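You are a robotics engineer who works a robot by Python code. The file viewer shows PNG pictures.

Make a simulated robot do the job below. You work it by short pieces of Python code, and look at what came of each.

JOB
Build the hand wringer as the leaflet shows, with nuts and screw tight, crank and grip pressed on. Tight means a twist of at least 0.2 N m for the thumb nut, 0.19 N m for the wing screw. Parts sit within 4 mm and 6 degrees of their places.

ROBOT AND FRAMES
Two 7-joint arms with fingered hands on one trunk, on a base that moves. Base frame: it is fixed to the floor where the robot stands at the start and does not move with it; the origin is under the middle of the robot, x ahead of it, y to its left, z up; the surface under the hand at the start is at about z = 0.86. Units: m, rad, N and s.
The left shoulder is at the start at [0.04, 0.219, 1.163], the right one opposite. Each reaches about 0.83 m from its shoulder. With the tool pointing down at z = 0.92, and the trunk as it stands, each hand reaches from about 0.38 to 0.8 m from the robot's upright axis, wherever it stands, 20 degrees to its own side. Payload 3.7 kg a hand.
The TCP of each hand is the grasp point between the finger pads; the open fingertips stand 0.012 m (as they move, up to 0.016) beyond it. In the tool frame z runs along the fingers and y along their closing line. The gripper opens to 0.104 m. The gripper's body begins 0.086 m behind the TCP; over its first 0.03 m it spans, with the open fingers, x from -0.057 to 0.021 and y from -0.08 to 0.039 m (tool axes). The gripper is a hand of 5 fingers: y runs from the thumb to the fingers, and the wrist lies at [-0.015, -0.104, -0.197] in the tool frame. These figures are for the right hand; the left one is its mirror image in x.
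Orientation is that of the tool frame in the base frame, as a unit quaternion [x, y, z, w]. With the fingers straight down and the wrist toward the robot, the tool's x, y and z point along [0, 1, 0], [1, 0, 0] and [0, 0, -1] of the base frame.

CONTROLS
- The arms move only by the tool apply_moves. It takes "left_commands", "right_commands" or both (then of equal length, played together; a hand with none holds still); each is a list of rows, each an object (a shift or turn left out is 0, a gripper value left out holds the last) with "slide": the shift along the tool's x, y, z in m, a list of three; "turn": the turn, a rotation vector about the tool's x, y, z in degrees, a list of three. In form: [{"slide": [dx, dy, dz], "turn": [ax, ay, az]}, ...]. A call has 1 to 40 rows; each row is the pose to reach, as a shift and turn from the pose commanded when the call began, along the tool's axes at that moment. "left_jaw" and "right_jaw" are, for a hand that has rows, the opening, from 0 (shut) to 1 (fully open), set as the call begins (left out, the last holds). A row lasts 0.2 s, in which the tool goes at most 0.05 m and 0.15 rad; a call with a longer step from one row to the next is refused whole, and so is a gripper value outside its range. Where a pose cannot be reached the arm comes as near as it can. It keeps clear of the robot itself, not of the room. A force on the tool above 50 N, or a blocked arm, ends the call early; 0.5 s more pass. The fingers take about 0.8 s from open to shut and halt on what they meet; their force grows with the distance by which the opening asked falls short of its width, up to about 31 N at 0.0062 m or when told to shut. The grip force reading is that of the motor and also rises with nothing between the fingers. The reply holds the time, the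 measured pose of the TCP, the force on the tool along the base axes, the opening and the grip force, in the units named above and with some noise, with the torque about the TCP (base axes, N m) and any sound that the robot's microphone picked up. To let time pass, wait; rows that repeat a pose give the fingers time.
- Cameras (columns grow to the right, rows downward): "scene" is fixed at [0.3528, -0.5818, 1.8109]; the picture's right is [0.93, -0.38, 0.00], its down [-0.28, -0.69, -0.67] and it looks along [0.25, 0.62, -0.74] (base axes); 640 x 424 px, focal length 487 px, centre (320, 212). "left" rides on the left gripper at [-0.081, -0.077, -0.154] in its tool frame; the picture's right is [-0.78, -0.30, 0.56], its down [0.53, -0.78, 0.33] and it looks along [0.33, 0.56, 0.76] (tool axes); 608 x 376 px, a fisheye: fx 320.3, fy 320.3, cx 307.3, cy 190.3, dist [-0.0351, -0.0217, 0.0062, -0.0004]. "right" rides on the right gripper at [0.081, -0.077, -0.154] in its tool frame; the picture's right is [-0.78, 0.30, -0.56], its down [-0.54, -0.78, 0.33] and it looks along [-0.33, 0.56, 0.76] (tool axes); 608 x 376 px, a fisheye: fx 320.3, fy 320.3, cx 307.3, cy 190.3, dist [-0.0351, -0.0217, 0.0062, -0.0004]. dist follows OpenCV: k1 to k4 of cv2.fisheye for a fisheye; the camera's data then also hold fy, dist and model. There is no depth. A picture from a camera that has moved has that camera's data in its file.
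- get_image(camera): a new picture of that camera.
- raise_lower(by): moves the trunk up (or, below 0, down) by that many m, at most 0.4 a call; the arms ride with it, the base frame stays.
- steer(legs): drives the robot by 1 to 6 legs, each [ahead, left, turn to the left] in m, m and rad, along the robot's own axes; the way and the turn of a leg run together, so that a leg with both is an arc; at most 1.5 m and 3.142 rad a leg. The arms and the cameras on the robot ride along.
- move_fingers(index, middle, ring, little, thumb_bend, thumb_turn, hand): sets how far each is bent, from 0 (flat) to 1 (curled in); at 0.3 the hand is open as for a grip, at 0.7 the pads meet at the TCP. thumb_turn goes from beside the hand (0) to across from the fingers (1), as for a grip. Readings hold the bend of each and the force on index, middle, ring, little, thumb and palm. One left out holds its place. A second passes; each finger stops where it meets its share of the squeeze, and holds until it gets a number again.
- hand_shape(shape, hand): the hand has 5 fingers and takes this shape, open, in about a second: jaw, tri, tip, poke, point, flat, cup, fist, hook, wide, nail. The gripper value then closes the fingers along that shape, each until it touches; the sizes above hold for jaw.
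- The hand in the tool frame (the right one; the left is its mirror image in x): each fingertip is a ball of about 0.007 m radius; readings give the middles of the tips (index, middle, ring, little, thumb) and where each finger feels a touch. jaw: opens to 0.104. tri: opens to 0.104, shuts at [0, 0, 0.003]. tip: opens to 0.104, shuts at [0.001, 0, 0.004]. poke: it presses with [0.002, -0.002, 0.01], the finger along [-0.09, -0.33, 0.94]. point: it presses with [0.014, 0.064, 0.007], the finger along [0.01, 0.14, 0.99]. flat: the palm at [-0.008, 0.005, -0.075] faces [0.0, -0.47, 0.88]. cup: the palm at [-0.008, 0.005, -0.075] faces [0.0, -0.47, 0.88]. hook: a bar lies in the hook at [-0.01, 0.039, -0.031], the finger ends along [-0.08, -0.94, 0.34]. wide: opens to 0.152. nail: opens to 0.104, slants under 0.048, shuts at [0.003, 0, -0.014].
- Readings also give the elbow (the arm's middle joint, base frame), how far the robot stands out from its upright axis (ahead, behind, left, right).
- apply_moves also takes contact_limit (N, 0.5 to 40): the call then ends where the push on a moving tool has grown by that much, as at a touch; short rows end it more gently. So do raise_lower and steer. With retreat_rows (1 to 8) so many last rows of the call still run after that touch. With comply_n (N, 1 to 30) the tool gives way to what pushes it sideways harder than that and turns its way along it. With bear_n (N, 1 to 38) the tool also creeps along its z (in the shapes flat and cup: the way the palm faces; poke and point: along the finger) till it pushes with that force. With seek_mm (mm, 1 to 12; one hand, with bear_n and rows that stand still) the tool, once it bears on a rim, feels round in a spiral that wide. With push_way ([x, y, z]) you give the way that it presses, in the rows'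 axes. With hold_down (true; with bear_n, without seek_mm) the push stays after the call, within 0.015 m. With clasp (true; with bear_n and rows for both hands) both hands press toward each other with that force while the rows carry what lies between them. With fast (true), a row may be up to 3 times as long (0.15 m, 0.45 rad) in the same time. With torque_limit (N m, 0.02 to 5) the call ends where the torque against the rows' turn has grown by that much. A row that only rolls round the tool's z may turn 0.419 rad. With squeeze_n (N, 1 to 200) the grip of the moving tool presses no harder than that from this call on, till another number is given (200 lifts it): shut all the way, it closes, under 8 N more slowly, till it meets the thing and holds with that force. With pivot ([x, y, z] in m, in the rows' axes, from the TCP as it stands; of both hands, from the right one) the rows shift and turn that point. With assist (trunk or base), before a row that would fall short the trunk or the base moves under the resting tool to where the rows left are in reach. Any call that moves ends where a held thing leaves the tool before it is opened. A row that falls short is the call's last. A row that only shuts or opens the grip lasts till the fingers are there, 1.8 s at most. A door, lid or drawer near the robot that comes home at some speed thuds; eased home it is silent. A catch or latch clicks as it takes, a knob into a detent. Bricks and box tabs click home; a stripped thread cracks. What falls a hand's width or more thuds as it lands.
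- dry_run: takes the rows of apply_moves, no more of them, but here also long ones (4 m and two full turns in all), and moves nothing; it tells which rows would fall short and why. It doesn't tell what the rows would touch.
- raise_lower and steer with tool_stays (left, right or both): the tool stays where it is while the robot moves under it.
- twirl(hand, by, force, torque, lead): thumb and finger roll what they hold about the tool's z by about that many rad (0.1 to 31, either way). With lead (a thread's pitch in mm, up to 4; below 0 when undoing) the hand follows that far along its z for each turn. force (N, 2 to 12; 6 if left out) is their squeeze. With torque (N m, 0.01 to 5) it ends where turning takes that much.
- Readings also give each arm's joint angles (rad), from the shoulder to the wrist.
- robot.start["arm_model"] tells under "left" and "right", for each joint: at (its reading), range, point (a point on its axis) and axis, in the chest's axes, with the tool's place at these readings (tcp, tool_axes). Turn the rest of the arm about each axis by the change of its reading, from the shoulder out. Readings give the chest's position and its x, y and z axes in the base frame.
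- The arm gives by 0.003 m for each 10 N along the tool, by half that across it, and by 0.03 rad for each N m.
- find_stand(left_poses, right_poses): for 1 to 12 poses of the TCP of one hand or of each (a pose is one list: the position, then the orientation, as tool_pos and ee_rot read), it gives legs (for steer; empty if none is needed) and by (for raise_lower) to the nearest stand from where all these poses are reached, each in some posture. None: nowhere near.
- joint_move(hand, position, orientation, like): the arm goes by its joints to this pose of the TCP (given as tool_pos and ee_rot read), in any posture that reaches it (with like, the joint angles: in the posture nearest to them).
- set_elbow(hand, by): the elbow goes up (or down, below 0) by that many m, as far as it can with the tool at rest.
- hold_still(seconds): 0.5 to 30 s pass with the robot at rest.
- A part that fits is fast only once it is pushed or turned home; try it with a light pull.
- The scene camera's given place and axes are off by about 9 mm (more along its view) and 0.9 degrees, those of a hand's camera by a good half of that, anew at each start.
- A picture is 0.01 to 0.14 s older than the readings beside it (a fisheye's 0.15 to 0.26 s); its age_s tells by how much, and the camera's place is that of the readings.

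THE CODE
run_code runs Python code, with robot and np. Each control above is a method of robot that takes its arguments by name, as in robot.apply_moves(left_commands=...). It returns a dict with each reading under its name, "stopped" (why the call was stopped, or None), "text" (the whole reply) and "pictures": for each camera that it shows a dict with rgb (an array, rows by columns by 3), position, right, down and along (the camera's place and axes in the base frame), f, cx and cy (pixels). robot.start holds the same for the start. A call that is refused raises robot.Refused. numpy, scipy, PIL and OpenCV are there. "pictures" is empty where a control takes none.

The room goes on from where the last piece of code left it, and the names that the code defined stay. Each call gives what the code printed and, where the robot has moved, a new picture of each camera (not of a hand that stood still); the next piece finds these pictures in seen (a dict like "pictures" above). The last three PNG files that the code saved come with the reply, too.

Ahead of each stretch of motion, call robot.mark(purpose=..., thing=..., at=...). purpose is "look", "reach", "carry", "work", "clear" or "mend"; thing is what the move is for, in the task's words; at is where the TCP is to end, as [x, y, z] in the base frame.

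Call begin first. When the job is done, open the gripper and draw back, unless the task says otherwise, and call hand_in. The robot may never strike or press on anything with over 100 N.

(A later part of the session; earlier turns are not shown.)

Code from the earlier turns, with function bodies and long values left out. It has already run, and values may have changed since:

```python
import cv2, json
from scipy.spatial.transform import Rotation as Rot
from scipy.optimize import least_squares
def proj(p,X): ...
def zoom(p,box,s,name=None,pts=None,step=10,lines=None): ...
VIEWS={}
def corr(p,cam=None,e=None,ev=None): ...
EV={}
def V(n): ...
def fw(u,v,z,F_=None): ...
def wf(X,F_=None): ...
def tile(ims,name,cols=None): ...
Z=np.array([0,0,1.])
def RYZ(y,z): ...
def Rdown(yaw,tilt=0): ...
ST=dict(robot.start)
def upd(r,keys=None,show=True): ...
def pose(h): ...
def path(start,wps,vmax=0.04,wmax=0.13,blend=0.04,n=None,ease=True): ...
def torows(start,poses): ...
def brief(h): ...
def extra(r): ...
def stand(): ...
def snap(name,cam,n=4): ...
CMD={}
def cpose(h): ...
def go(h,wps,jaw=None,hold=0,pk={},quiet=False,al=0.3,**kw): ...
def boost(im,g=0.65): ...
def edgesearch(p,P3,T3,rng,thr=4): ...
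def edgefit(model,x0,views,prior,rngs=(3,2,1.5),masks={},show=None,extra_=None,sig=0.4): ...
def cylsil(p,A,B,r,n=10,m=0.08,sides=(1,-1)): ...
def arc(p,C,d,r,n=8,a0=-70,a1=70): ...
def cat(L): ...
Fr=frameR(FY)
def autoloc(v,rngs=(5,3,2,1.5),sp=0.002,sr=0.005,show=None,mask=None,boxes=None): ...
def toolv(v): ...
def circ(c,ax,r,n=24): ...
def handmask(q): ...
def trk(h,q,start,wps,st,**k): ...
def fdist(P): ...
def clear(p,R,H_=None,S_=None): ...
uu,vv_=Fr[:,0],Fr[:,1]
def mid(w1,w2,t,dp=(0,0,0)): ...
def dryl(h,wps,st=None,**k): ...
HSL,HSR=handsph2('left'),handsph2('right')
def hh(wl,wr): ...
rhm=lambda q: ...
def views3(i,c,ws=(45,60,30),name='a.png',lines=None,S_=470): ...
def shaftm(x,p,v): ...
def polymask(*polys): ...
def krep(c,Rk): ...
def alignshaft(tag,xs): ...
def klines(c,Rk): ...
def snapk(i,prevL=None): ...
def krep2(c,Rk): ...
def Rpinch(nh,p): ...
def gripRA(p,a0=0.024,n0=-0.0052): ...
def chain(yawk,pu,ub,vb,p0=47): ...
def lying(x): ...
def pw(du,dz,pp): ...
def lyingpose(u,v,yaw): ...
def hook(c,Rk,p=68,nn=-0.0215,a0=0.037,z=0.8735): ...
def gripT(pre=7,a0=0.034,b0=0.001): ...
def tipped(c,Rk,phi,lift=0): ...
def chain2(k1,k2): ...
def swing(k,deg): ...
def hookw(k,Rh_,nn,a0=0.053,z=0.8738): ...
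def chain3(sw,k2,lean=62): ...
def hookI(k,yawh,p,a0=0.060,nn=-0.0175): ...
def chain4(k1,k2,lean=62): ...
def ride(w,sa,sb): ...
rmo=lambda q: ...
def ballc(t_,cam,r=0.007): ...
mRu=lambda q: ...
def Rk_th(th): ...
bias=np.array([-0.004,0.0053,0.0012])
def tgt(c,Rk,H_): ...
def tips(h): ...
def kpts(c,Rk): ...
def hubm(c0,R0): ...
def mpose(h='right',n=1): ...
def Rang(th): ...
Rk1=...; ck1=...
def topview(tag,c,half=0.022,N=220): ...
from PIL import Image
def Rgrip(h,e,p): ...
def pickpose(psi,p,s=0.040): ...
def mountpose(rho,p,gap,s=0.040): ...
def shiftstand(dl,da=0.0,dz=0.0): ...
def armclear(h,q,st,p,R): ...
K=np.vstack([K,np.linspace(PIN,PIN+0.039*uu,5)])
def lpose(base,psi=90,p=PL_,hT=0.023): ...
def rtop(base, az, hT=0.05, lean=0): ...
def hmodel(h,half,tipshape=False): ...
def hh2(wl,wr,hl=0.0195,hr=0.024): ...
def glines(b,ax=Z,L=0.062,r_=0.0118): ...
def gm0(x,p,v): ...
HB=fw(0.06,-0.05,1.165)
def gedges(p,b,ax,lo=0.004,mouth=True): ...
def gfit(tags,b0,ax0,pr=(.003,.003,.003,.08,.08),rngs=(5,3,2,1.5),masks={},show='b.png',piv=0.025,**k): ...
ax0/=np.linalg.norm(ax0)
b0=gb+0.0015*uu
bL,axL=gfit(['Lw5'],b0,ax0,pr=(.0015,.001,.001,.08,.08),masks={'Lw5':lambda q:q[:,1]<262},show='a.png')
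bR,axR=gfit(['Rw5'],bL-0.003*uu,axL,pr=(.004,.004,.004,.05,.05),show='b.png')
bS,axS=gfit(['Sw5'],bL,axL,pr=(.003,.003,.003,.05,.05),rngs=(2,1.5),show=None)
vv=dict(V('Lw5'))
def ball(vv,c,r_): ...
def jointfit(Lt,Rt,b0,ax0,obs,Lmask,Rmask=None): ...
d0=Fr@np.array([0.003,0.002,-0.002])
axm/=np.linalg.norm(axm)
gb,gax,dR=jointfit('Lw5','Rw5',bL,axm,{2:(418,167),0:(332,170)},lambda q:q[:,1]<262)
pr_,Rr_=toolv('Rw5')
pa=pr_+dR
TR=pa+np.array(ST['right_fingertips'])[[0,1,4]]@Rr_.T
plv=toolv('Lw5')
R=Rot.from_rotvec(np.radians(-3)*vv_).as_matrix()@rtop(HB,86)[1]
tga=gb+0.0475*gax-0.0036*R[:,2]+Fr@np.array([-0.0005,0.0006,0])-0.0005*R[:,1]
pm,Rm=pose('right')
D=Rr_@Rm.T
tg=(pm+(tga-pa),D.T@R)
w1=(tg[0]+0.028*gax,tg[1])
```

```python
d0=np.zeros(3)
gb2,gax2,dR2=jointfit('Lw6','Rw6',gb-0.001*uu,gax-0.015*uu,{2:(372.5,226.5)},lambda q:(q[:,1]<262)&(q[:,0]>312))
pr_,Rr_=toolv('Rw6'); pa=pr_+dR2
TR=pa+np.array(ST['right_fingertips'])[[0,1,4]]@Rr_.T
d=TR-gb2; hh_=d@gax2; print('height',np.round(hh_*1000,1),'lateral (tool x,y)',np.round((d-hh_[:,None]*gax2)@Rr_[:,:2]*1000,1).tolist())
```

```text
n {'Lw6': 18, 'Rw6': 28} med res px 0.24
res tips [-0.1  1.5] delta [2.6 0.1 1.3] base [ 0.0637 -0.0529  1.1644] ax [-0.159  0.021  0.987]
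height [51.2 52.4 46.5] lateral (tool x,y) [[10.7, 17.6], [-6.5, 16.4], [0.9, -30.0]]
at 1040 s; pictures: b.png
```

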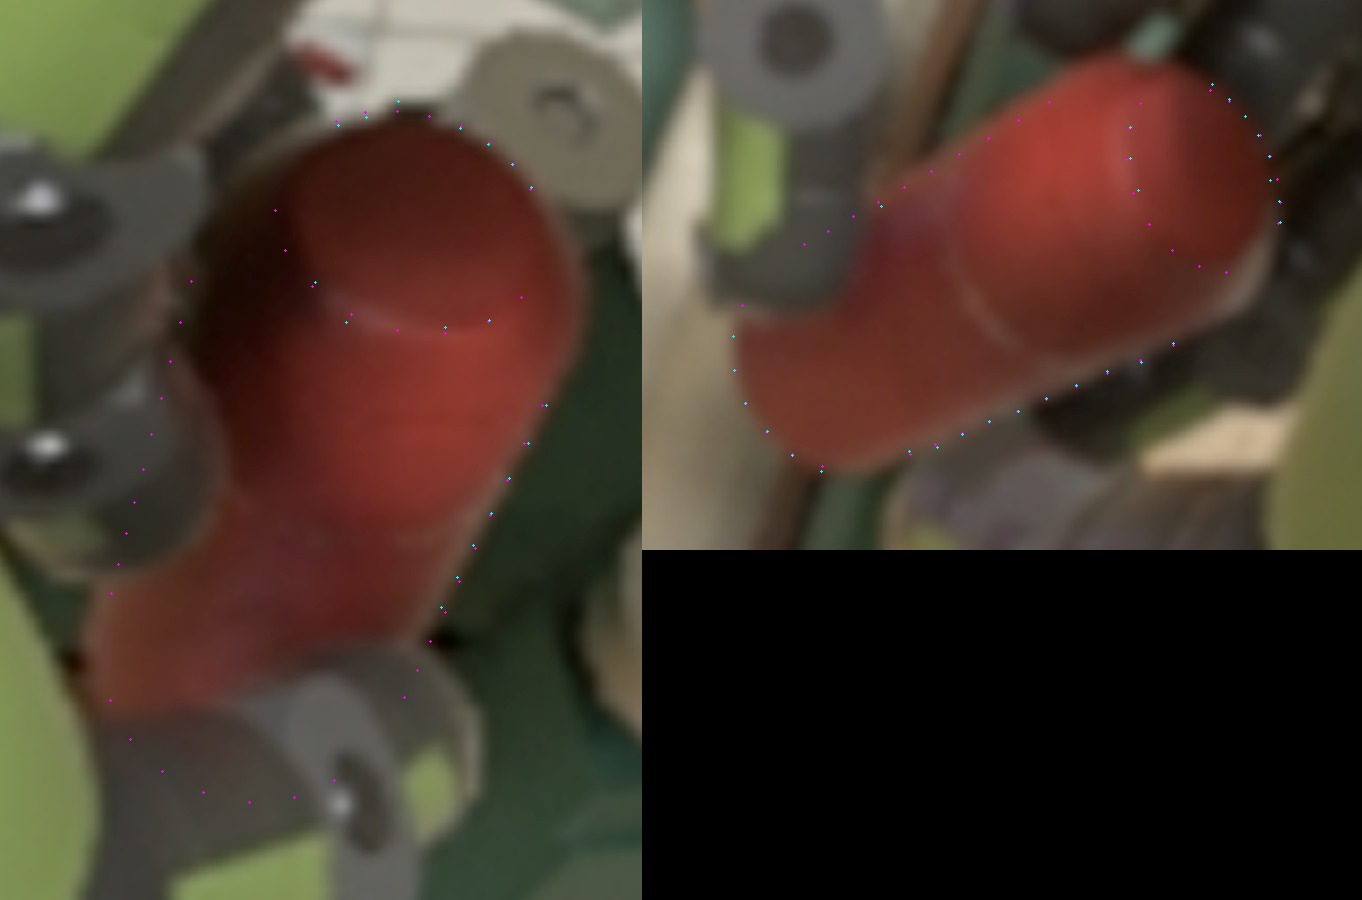

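```python
pc,Rc_=cpose('right'); w=(pc-0.0022*Z-0.0012*Rc_[:,0],Rc_)
robot.mark(purpose='reach',thing='red grip (take it from the left hand)',at=w[0].tolist())
r=go('right',[w],jaw=0.0,hold=6,pk=dict(n=2),al=0,squeeze_n=7); brief('left')
print(np.round(np.array(ST['right_fingertips'])[[0,1,4]]*1000,1).tolist())
snap('Lw7','left'); snap('Rw7','right'); snap('Sw7','scene',1); EV['Sw7']=EV['Sf1'].copy(); EV['Lw7']=np.zeros(6); EV['Rw7']=np.r_[bias+dR+dR2,0,0,0]
views3('w7',gb+0.04*Z,ws=(70,70,35),lines=glines(gb2,gax2,0.056,0.012),S_=600)
```

```text
>> left_mean force: [-0.15, -1.0, -0.05] | left_touch: [[-0.0063, 0.0104, 0.0009], [0.008, 0.0092, 0.004], -, -, [0.0001, -0.0132, 0.0021]] | right_mean force: [0.03, 0.88, -0.13] | right_touch: [[0.0058, 0.0132, 0.0028], [-0.0059, 0.0121, 0.0047], -, -, [0.0007, -0.0097, 0.0032]] | right joints allow a turn about the tool's z of: [0.524, -0.873]
right t 1042.1 p [0.5953, -0.1804, 1.2131] F [0.5, 1.3, 0.1] M [0.0, -0.01, 0.02] w 0.0199 ff [2.2, 3.1, 0.0, 0.0, 3.7, 0.0] q [2.189, 0.693, -1.628, 1.485, -0.74, 1.466, 2.491]
  err mm [-0.5 -1.6 -0.4] deg [ 0.04 -0.21  0.28]
left t 1042.1 p [0.5961, -0.1781, 1.186] F [-1.2, -1.5, -0.4] M [0.03, -0.03, -0.03] w 0.019 ff [2.9, 3.0, 0.1, 0.0, 6.2, 0.1] q [1.773, 0.387, -1.293, 2.089, 0.937, -1.253, 2.314]
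[[8.5, 17.9, 4.3], [-9.3, 16.1, 3.8], [-0.7, -15.9, 2.8]]
at 1042 s; pictures: scene, right, a.png
```

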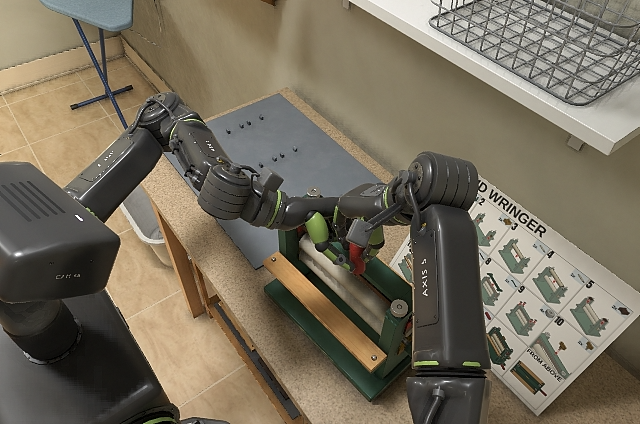

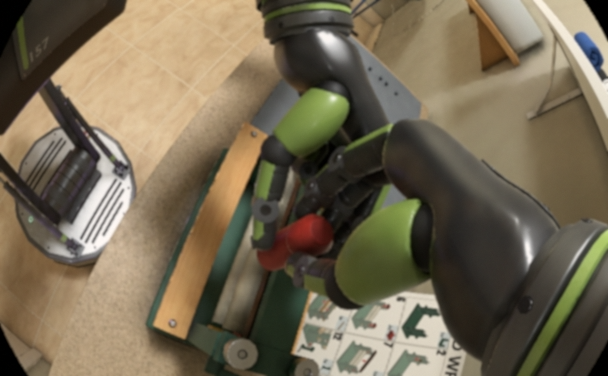

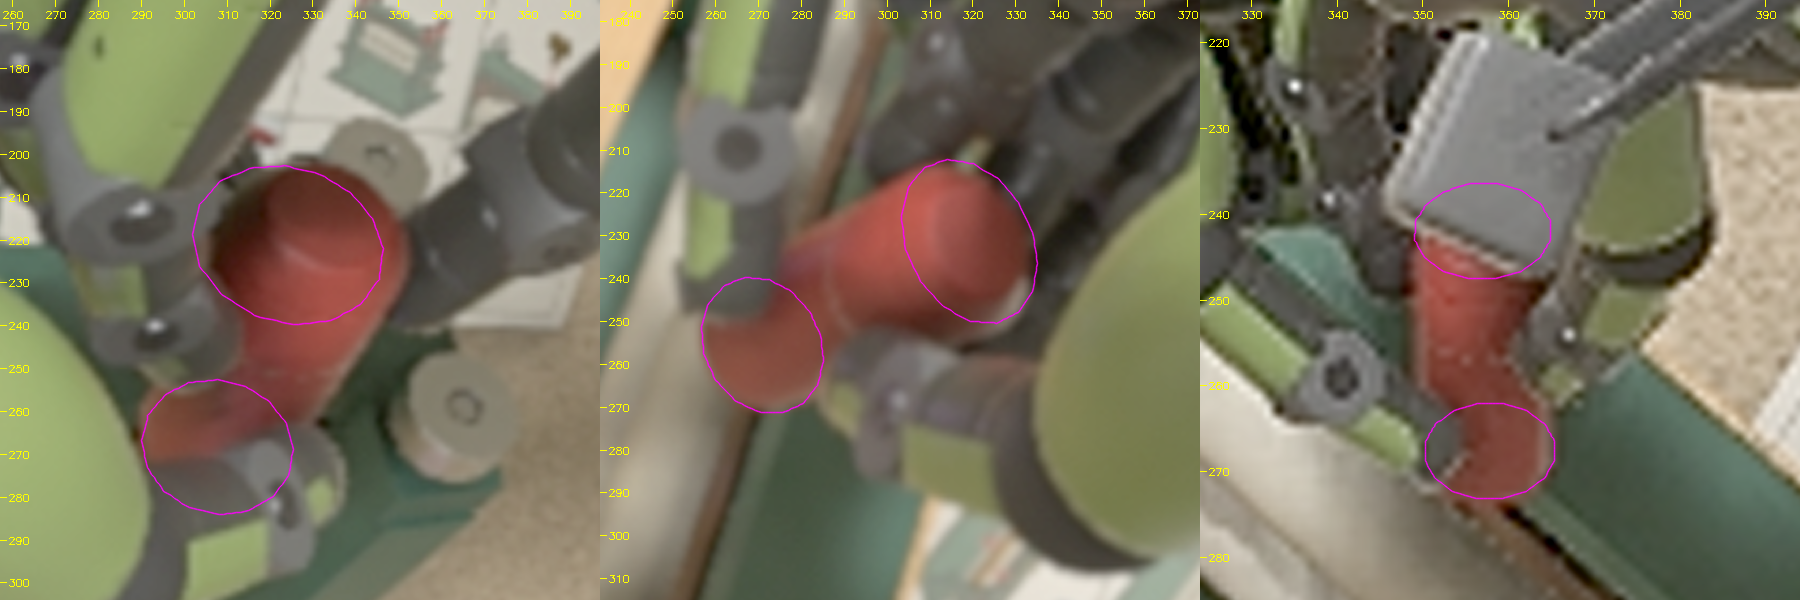

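```python
sl,sr=cpose('left'),cpose('right')
wr=(sr[0]+0.045*Z+0.012*uu,sr[1]); wl=(sl[0]-0.012*uu,sl[1])
PR=[sr]*3+path(sr,[wr],n=5)+[wr]*2; PL=[sl]*5+path(sl,[wl],n=3)+[wl]*2
robot.mark(purpose='carry',thing='red grip',at=wr[0].tolist())
r=upd(robot.apply_moves(left_commands=torows(sl,PL),right_commands=torows(sr,PR),left_jaw=0.4)); extra(r)
for h,st in(('left',PL[-1]),('right',PR[-1])):
    m=pose(h); CMD[h]=m if (r['stopped'] or np.linalg.norm(m[0]-st[0])>0.005) else st; brief(h); print('  err',np.round((m[0]-st[0])*1000,1))
print(np.round(np.array(ST['right_fingertips'])[[0,1,4]]*1000,1).tolist())
snap('Lw8','left'); snap('Rw8','right'); snap('Sw8','scene',3); EV['Sw8']=EV['Sf1'].copy(); EV['Lw8']=np.zeros(6); EV['Rw8']=EV['Rw7'].copy()
pr_,Rr_=toolv('Rw8'); b0=pr_+Rr_@np.array([0,0.001,0.052]); ax0=-Rr_[:,2]
views3('w8',b0+0.03*Z,ws=(90,70,35),lines=glines(b0,ax0,0.056,0.012),S_=600)
```

```text
>> left_mean force: [-0.42, 0.28, -0.1] | right_mean force: [-0.01, -0.21, -0.17] | right_touch: [[0.0058, 0.0125, 0.0026], [-0.0046, 0.0122, 0.0036], -, -, [0.0007, -0.0103, 0.0024]] | left joints allow a turn about the tool's z of: [6.283, -2.094] | right joints allow a turn about the tool's z of: [0.524, -0.698]
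left t 1045.1 p [0.59, -0.1656, 1.1859] F [-1.3, -1.1, 0.5] M [0.02, 0.0, 0.0] w 0.0423 ff [0.0, 0.1, 0.0, 0.1, 0.0, 0.1] q [1.766, 0.426, -1.281, 2.117, 0.949, -1.251, 2.302]
  err [-3.  -0.7 -2.4]
right t 1045.1 p [0.5961, -0.192, 1.2574] F [-0.2, 0.2, -1.1] M [-0.01, 0.0, 0.0] w 0.02 ff [2.0, 2.5, 0.0, 0.1, 4.0, 0.1] q [2.243, 0.649, -1.599, 1.342, -0.705, 1.592, 2.475]
  err [-3.6 -1.8 -1.1]
[[8.5, 17.9, 4.3], [-9.3, 16.1, 3.8], [1.8, -17.0, 3.2]]
at 1045 s; pictures: scene, right, left, a.png
```

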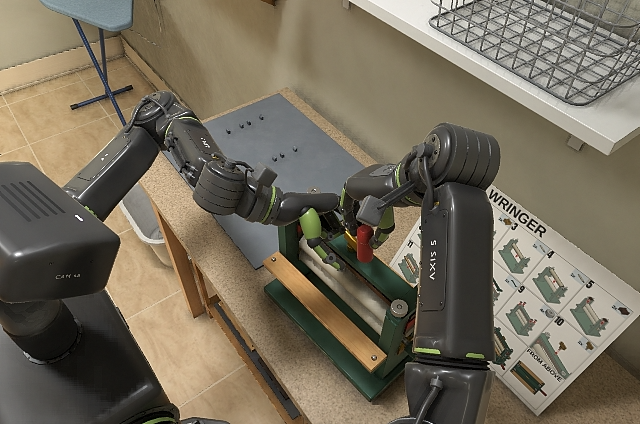

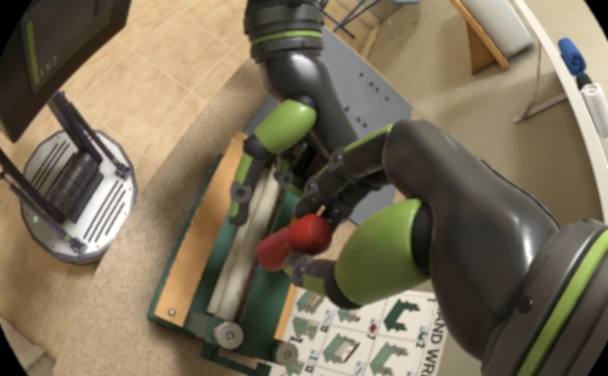

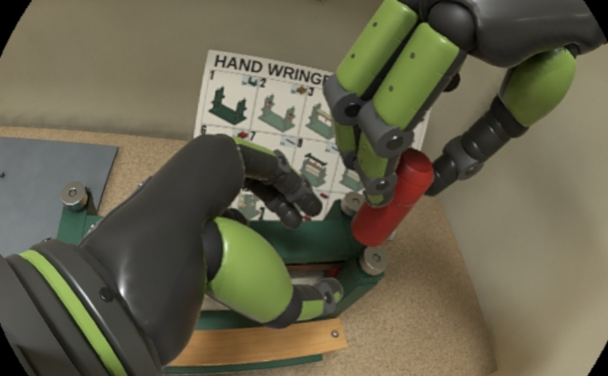

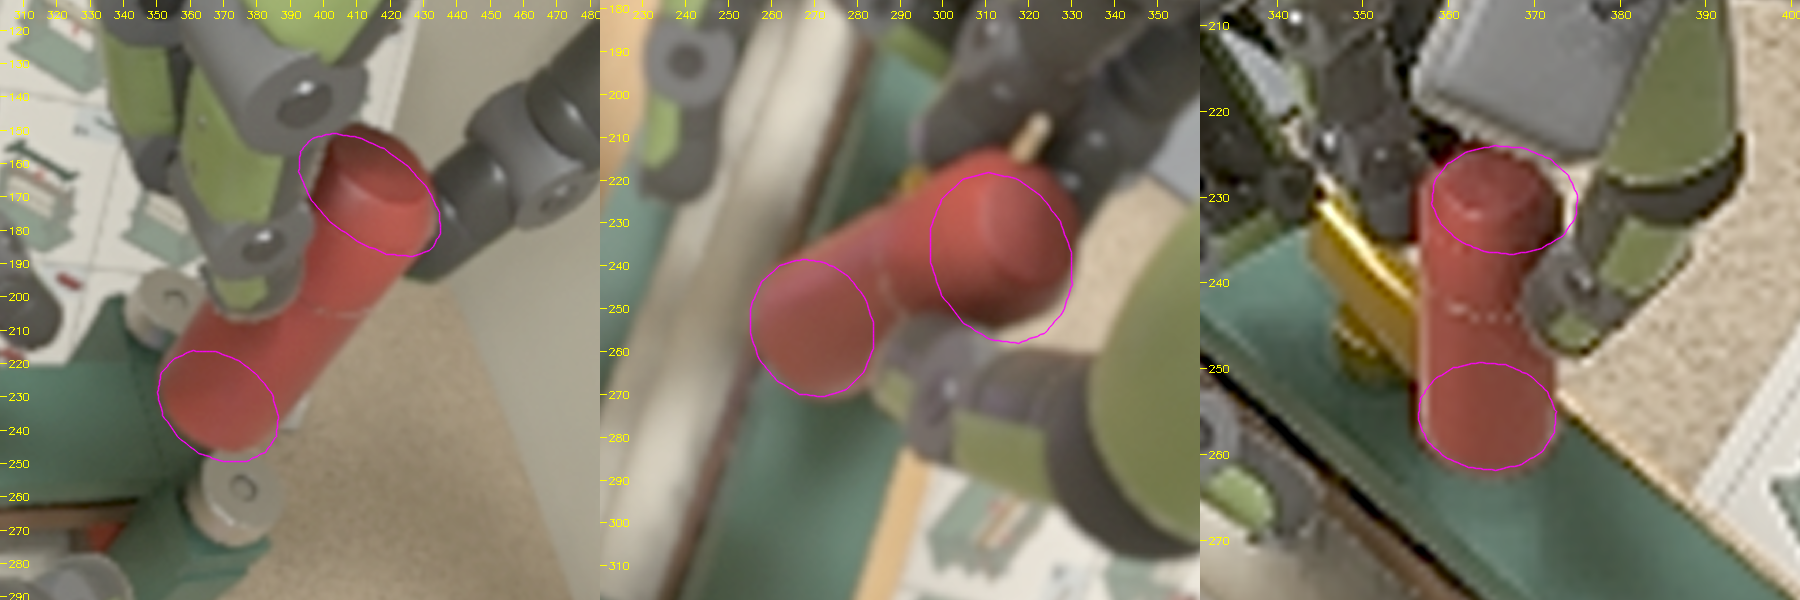

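```python
d0=np.zeros(3)
gb3,gax3,dR3=jointfit('Lw8','Rw8',b0+0.001*Z,ax0-0.04*uu,{},lambda q:~((q[:,0]<400)&(q[:,1]<208)),lambda q:~((q[:,1]>250)&(q[:,0]>282)))
pr_,Rr_=toolv('Rw8'); HR=dict(p=Rr_.T@(gb3-dR3-pr_),ax=Rr_.T@gax3); print(HR, 'at tips',np.round((HR['p']+0.048*HR['ax'])*1000,1))
# pin from the crank fit
PINT=ck1+0.08*Rk1[:,0]+0.039*uu; print('pin tip',wf(PINT))
def gripgoal(mouth,roll=0,H_=None):
    H_=H_ or HR; y=np.cos(np.radians(roll))*vv_+np.sin(np.radians(roll))*Z; R0=RYZ(y,-uu)
    a=R0@H_['ax']; rv=np.cross(a,uu); D=Rot.from_rotvec(rv/np.linalg.norm(rv)*np.arcsin(np.linalg.norm(rv))).as_matrix(); R=D@R0
    return mouth-R@H_['p'],R
bias2=np.array([-0.001,0.0055,0.002])
sl,sr=cpose('left'),cpose('right')
for roll in(0,10,20):
    g=gripgoal(PINT+0.018*uu,roll); pre=(g[0]-bias2,g[1]); m=mid(sr,pre,0.5,tuple(0.045*uu+0.06*Z-0.03*vv_))
    q,e_,wo,els=trk('right',np.array(ST['right_joint angles']),sr,[m,pre],stand(),n=20,blend=0.08); print(roll,np.round(q,2),e_,wo,np.round(wf(els[-1]),2),np.round(wf(pre[0]+pre[1]@[-0.015,-0.104,-0.197]),3),dryl('right',[m,pre,(pre[0]-0.06*uu,pre[1])],blend=0.08))
```

```text
n {'Lw8': 34, 'Rw8': 23} med res px 0.21
res tips [0.] delta [ -3.    5.4 -10.4] base [ 0.0746 -0.053   1.2078] ax [-0.073 -0.003  0.997]
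{'p': array([ 0.0039, -0.0028,  0.0423]), 'ax': array([ 0.0068,  0.0201, -0.9998])} at tips [ 4.2 -1.9 -5.7]
pin tip [0.223  0.0561 1.034 ]
0 [ 1.32  1.14 -1.71  1.09  0.3   1.07  2.72] 0 (np.float64(0.28), array([ 1.79,  1.13, -1.69,  1.19, -0.23,  1.35,  2.72])) [ 0.43 -0.32  1.12] [ 0.484 -0.051  1.012] (20, 'every row is in reach')
10 [ 1.25  1.1  -1.64  1.03  0.38  1.15  2.52] 0 (np.float64(0.39), array([ 1.87,  1.09, -1.64,  1.22, -0.31,  1.41,  2.61])) [ 0.43 -0.31  1.1 ] [ 0.484 -0.045  0.993] (19, 'every row is in reach')
20 [ 1.18  1.04 -1.58  0.94  0.44  1.25  2.36] 0 (np.float64(0.43), array([ 2.21,  0.66, -1.6 ,  1.32, -0.69,  1.58,  2.48])) [ 0.42 -0.3   1.09] [ 0.484 -0.037  0.977] (18, 'every row is in reach')
at 1045 s; pictures: scene, b.png
```

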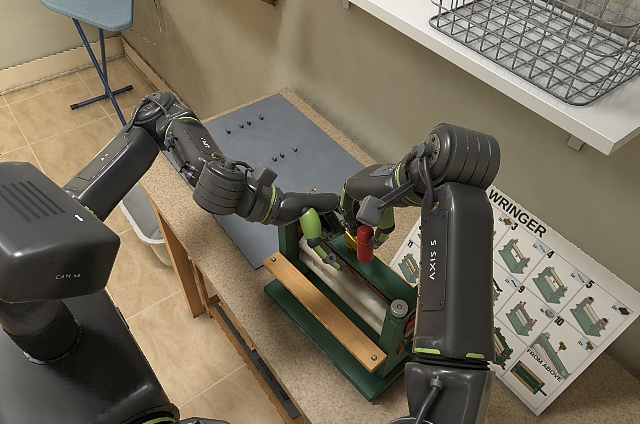

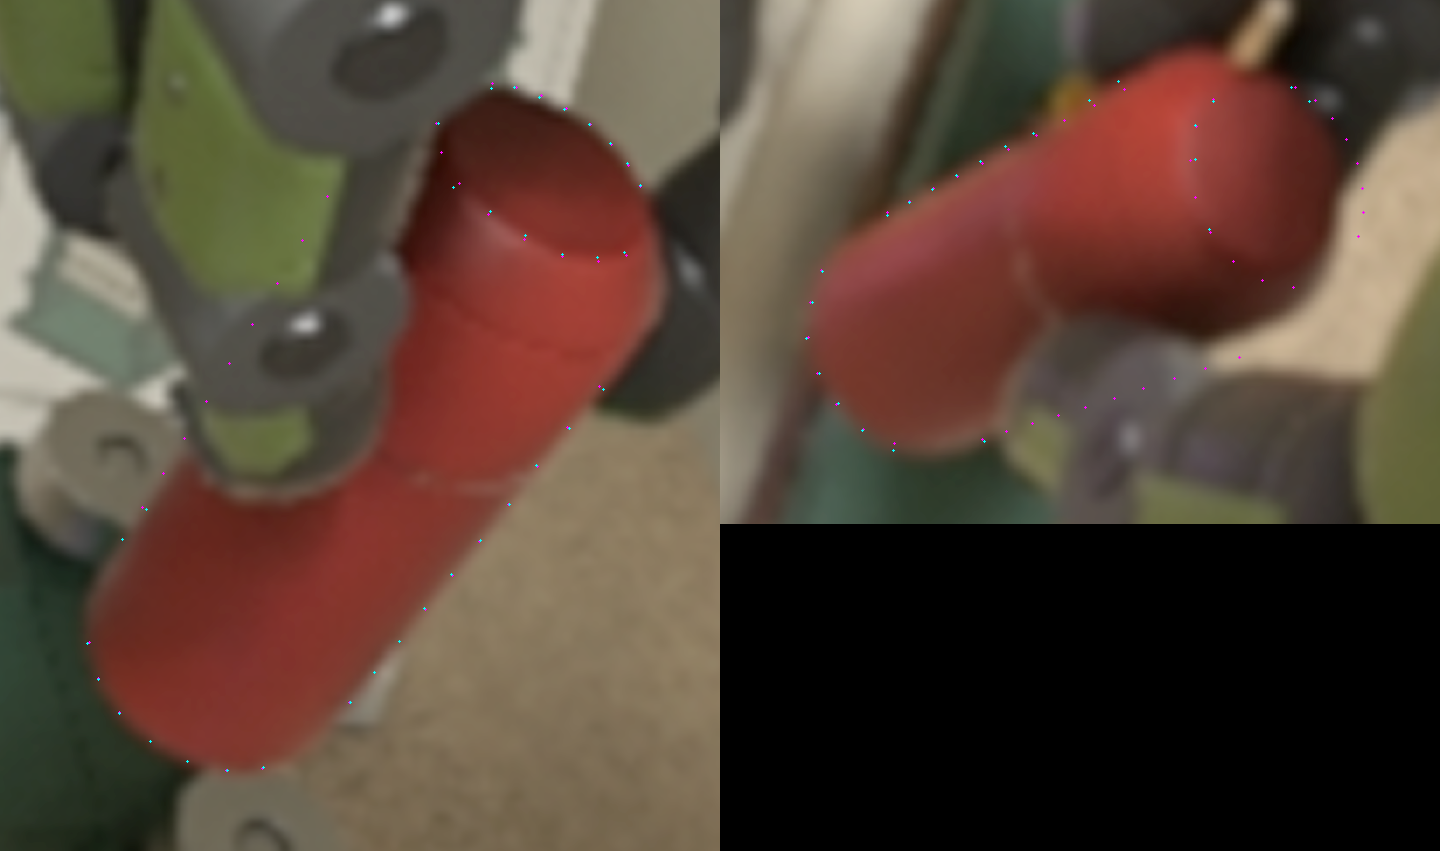

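```python
print(np.round(Rr_.T@(gb3-pr_)*1000,1))
HR=dict(p=np.array([0.0,0.0004,0.0518]),ax=np.array([0.0068,0.02,-0.9998]))
g=gripgoal(PINT+0.02*uu,10); pre=(g[0]-bias2,g[1]); m=mid(sr,pre,0.5,tuple(0.05*uu+0.065*Z-0.03*vv_))
lhov=(fw(0.083,0,1.137),Rdown(19))
n=22
PR=path(sr,[m,pre],n=n,blend=0.1); PL=[sl]*6+path(sl,[mid(sl,lhov,0.5,(0,0,0.018)),lhov],n=n-6,blend=0.03)
for a,b in list(zip(PL,PR))[::2]+[(PL[-1],PR[-1])]:
    G_=b[0]+bias2+np.array([b[1]@(HR['p']+t*HR['ax']) for t in(0.005,0.03)]); A=a[0]+HSL[:,:3]@a[1].T
    print(np.round(wf(a[0]),2),np.round(wf(b[0]),2),'hh',hh(a,b)[0],'grip-left %.0f'%((np.linalg.norm(A[:,None]-G_[None],axis=2)-HSL[:,3][:,None]).min()*1000-12),'grip-frame',min(round(float(d.min()))-12 for d in fdist(G_).values()),'grip-crank %.0f'%(np.linalg.norm(K[:,None]-G_[None],axis=2).min()*1000-12),clear(*a,S_=HSL)[:24])
print(robot.dry_run(left_commands=torows(sl,PL),right_commands=torows(sr,PR))['text'][:100])
print(max((Rot.from_matrix(PR[i+1][1]@PR[i][1].T).magnitude() for i in range(n-1))))
```

```text
[-1.4  1.1 52.5]
[ 0.05 -0.05  1.19] [ 0.08 -0.05  1.26] hh 41.9 grip-left 22 grip-frame 84 grip-crank 202 hand [(37.0, 'wing', 5),
[ 0.05 -0.05  1.19] [ 0.11 -0.05  1.25] hh 49.1 grip-left 38 grip-frame 72 grip-crank 186 hand [(37.0, 'wing', 5),
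[ 0.05 -0.05  1.19] [ 0.15 -0.04  1.24] hh 67.9 grip-left 60 grip-frame 61 grip-crank 173 hand [(37.0, 'wing', 5),
[ 0.05 -0.05  1.19] [ 0.18 -0.04  1.23] hh 90.4 grip-left 81 grip-frame 54 grip-crank 163 hand [(36.4, 'wing', 5),
[ 0.05 -0.04  1.19] [ 0.2  -0.03  1.21] hh 108.6 grip-left 96 grip-frame 45 grip-crank 151 hand [(35.3, 'wing', 5),
[ 0.06 -0.03  1.18] [ 0.23 -0.02  1.19] hh 125.2 grip-left 108 grip-frame 41 grip-crank 134 hand [(35.7, 'wing', 5),
[ 0.06 -0.03  1.18] [ 0.25 -0.01  1.17] hh 141.5 grip-left 120 grip-frame 41 grip-crank 113 hand [(35.3, 'wing', 5),
[ 0.07 -0.02  1.17] [0.26 0.01 1.14] hh 157.4 grip-left 129 grip-frame 49 grip-crank 87 hand [(34.2, 'wing', 5),
[ 0.07 -0.01  1.16] [0.28 0.02 1.1 ] hh 174.0 grip-left 140 grip-frame 60 grip-crank 59 hand [(33.6, 'wing', 5),
[ 0.08 -0.01  1.15] [0.29 0.04 1.07] hh 192.9 grip-left 152 grip-frame 72 grip-crank 27 hand [(30.4, 'top', 5), 
[ 0.08 -0.    1.14] [0.3  0.05 1.04] hh 211.2 grip-left 165 grip-frame 82 grip-crank 12 hand [(21.3, 'top', 5), 
[0.08 0.   1.14] [0.3  0.05 1.03] hh 215.1 grip-left 168 grip-frame 85 grip-crank 13 hand [(19.7, 'top', 5), 
every row is in reach
left fingertips at the last pose, as now bent (base frame): [[0.679, -0.182, 1
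0.0970896216452381
at 1045 s; pictures: scene
```

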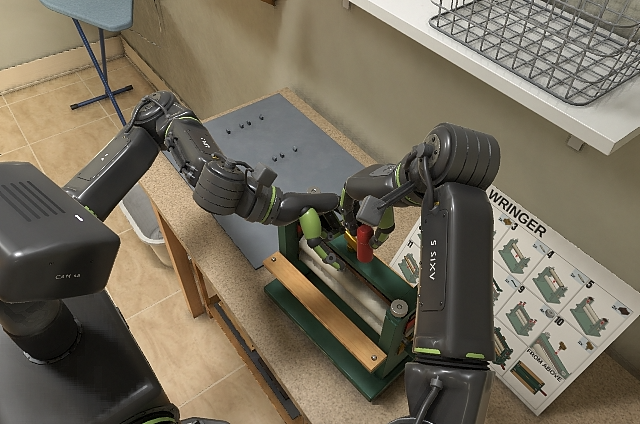

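```python
robot.mark(purpose='carry',thing='red grip',at=pre[0].tolist())
PL2=PL+[PL[-1]]*3; PR2=PR+[PR[-1]]*3
r=upd(robot.apply_moves(left_commands=torows(sl,PL2),right_commands=torows(sr,PR2),left_jaw=0.14)); extra(r)
for h,st in(('left',PL[-1]),('right',PR[-1])):
    m=pose(h); CMD[h]=m if (r['stopped'] or np.linalg.norm(m[0]-st[0])>0.005) else st; brief(h); print('  err',np.round((m[0]-st[0])*1000,1))
print(np.round(np.array(ST['right_fingertips'])[[0,1,4]]*1000,1).tolist())
def snapx(i,eL,eR):
    snap('L'+i,'left'); snap('R'+i,'right'); snap('S'+i,'scene',6); EV['S'+i]=EV['Sf1'].copy(); EV['L'+i]=np.array(eL,float).copy(); EV['R'+i]=np.array(eR,float).copy()
    autoloc('R'+i,rngs=(3,2,1.5),mask=rhm,sp=0.004,sr=0.004); autoloc('L'+i,rngs=(3,2,1.5),mask=handmask,sp=0.002,sr=0.004)
snapx('x0',EV['Lv2']*0.5+EV['Lv1']*0.5,EV['Rv0'])
pr_,Rr_=toolv('Rx0'); b0=pr_+Rr_@HR['p']; ax0=Rr_@HR['ax']; print(wf(b0),Fr.T@ax0)
pinl=circ(PINT,uu,0.004,12)+circ(PINT-0.039*uu,uu,0.004,12)
views3('x0',PINT+0.02*uu,ws=(70,90,45),lines=glines(b0,ax0,0.056,0.012)+pinl,S_=600)
```

```text
>> left_mean force: [0.16, 0.14, -0.02] | right_mean force: [0.06, -0.04, -0.34] | right_touch: [[0.0061, 0.0126, 0.004], [-0.0058, 0.0124, 0.0037], -, -, [0.0013, -0.0093, 0.0033]] | left joints allow a turn about the tool's z of: [2.269, -0.524] | right joints allow a turn about the tool's z of: [0.349, -0.698]
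left t 1050.9 p [0.6494, -0.183, 1.1344] F [-0.5, 0.3, -0.5] M [0.01, 0.02, 0.02] w 0.0136 ff [0.1, 0.0, 0.1, 0.0, 0.1, 0.1] q [2.026, -0.117, -1.529, 1.306, 1.363, -1.616, 1.461]
  err [-2.9  0.1 -2.6]
right t 1050.9 p [0.7718, -0.3714, 1.0306] F [0.6, 0.3, 0.1] M [0.0, 0.03, -0.02] w 0.0188 ff [1.5, 2.7, 0.0, 0.0, 3.8, 0.1] q [1.264, 1.129, -1.672, 1.023, 0.396, 1.18, 2.524]
  err [-2.2 -0.4 -0.8]
[[8.9, 18.6, 4.5], [-9.3, 16.1, 3.8], [0.4, -16.0, 2.7]]
Rx0 n 54 EV mm [-0.9  2.4  0.4] deg [-0.05 -0.07 -0.04] med px 0.22
Lx0 n 42 EV mm [ 0.3 -0.4 -0.6] deg [ 0.08  0.17 -0.03] med px 0.12
[0.2469 0.0527 1.0304] [1.     0.0022 0.0002]
at 1051 s; pictures: scene, right, left, a.png
```

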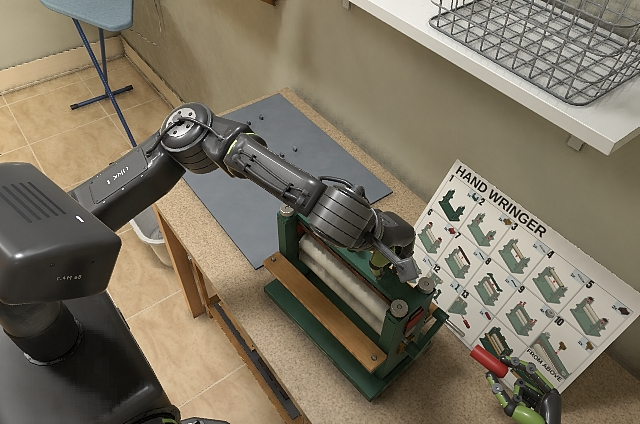

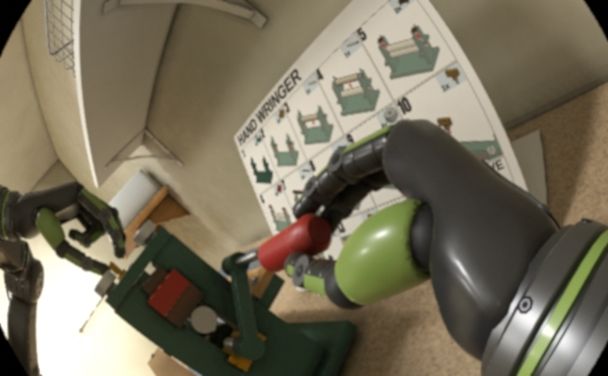

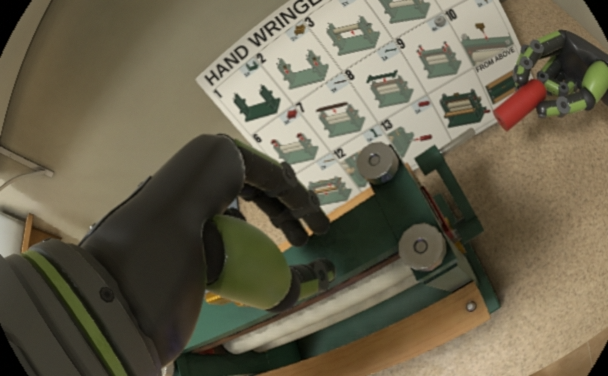

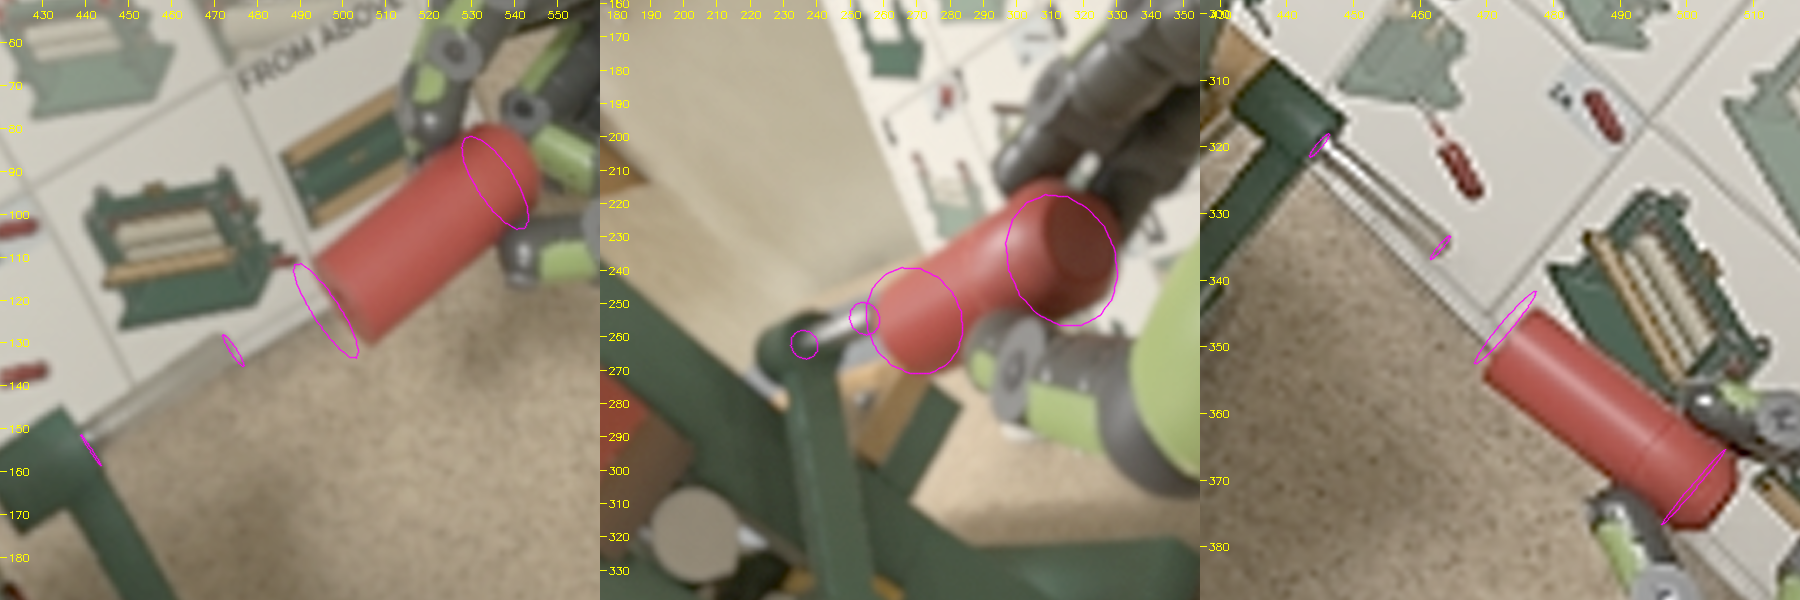

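```python
def pinm(x,p,v):
    B=fw(x[0],x[1],x[2]); top=(p['position']-B)@uu>0
    E=cylsil(p,B+0.004*uu,B+(0.034 if v[0]!='R' else 0.026)*uu,0.004,10)+cylsil(p,B-0.003*uu,B-0.02*uu,0.0098,6)
    E.append(arc(p,B-0.0232*uu,uu,0.0096,5,-45,45))
    if v[0]!='R': E.append(arc(p,B+0.0388*uu,uu,0.003,3,*((140,220) if top else(-40,40))))
    return cat(E)
def align(tag,model,x_,sp=0.0015,sr=0.002,mask=None,rngs=(3,2,1.5)):
    x=EV[tag].copy(); x0=x.copy()
    for rng in rngs:
        p=corr(VIEWS[tag],ev=x); P3,T3=model(x_,p,tag); q,n,ok=edgesearch(p,P3,T3,rng)
        if mask: ok&=mask(q)
        f=lambda y:np.r_[((proj(corr(VIEWS[tag],ev=y),P3[ok])-q[ok])*n[ok]).sum(1)/0.4,(y[:3]-x0[:3])/sp,(y[3:]-x0[3:])/sr]
        x=least_squares(f,x,x_scale=0.002,loss='cauchy',f_scale=1.5).x
    print(tag,'n',ok.sum(),'dEV',np.round(Fr.T@(x-x0)[:3]*1000,1),np.round(np.degrees((x-x0)[3:]),2)); EV[tag]=x
xp=edgefit(pinm,[0.184,0.0561,1.034],['Lx0','Rx0','Sx0'],[.002,.002,.002],rngs=(3,2,1.5),show='a.png'); print(np.round(xp,4))
for t in('Lx0','Rx0','Sx0'): align(t,pinm,xp)
Rmk=lambda q:~((q[:,1]>250)&(q[:,0]>282))&~((q[:,1]<222)&(q[:,0]>292))
gb4,gax4=gfit(['Lx0','Rx0','Sx0'],b0+0.003*uu,ax0,pr=(.004,.004,.004,.06,.06),rngs=(4,3,2,1.5),masks={'Rx0':Rmk},show='b.png'); print('mouth',wf(gb4),'ax',np.round(Fr.T@gax4,3))
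pr_,Rr_=toolv('Rx0'); print(np.round(Rr_.T@(gb4-pr_)*1000,1),np.round(Rr_.T@gax4,3))
```

```text
n {'Lx0': 32, 'Rx0': 24, 'Sx0': 34} med res px 0.36
[0.1838 0.0605 1.0299]
Lx0 n 33 dEV [-0.1  1.9 -4.1] [-0.   -0.02  0.09]
Rx0 n 26 dEV [ 0.9  1.7 -0.6] [-0.08 -0.02 -0.01]
Sx0 n 38 dEV [-0.   0.7 -0.3] [ 0.   -0.04  0.  ]
n {'Lx0': 25, 'Rx0': 24, 'Sx0': 39} med res px 0.28
mouth [0.2494 0.0532 1.0282] ax [0.998 0.036 0.051]
[-1.1 -1.1 50.3] [ 0.05   0.062 -0.997]
at 1051 s; pictures: a.png, b.png
```

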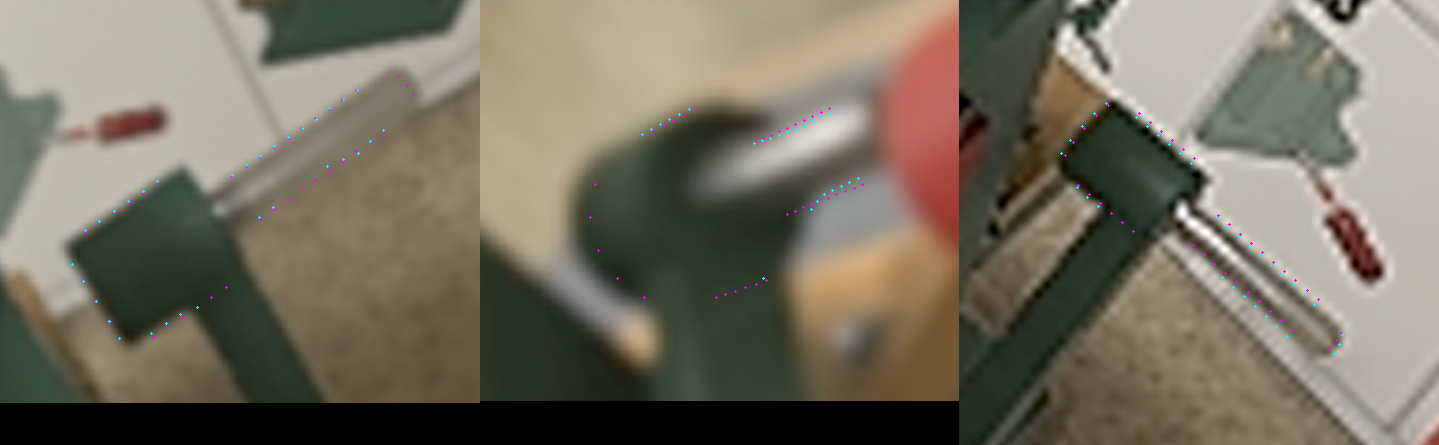

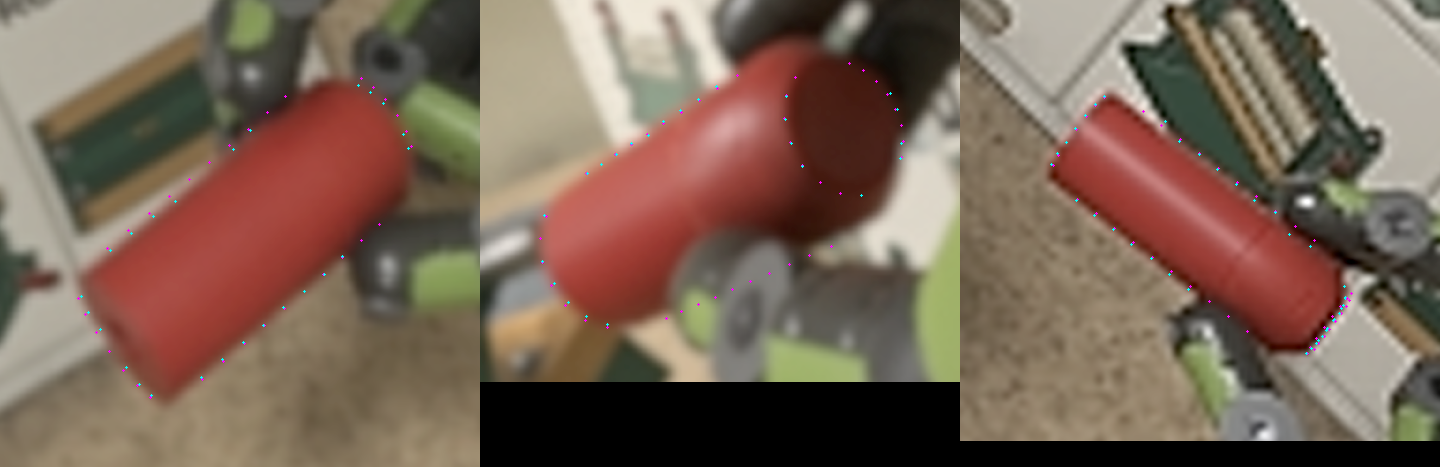

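```python
EV['Lx0']=EV['Lv2']*0.5+EV['Lv1']*0.5; EV['Rx0']=EV['Rv0'].copy(); EV['Sx0']=EV['Sf1'].copy()
autoloc('Rx0',rngs=(3,2,1.5),mask=rhm,sp=0.004,sr=0.004); autoloc('Lx0',rngs=(3,2,1.5),mask=handmask,sp=0.002,sr=0.004)
A=V('Sw1')['rgb'].astype(float)[295:345,420:475]; B=V('Sx0')['rgb'].astype(float)[295:345,420:475]
up=lambda a:cv2.resize(np.clip(a,0,255).astype(np.uint8),None,fx=10,fy=10,interpolation=cv2.INTER_CUBIC)
Image.fromarray(np.hstack([up(A),up(B),up(128+2*(B*A.mean()/B.mean()-A))])).save('a.png')
ims=[]
for th in(133.3,):
    c_=fw(0.1833,-0.0015,0.9805)
    for n,w_ in(('Lx0',42),('Rx0',38),('Sx0',28)):
        vv=dict(V(n)); vv['rgb']=boost(vv['rgb'],0.7); B_=c_+0.08*Rang(th)[:,0]; q=proj(vv,(B_+0.01*uu)[None])[0]
        L_=circ(B_,uu,0.01,16)+circ(B_-0.0235*uu,uu,0.01,16)+circ(B_+0.039*uu,uu,0.004,12)+circ(B_,uu,0.004,12)
        ims.append(zoom(vv,(q[0]-w_,q[1]-w_,q[0]+w_,q[1]+w_),640/2/w_,lines=L_))
tile(ims,'b.png')
```

```text
Rx0 n 54 EV mm [-0.9  2.4  0.4] deg [-0.05 -0.07 -0.04] med px 0.22
Lx0 n 42 EV mm [ 0.3 -0.4 -0.6] deg [ 0.08  0.17 -0.03] med px 0.12
at 1051 s; pictures: a.png, b.png
```

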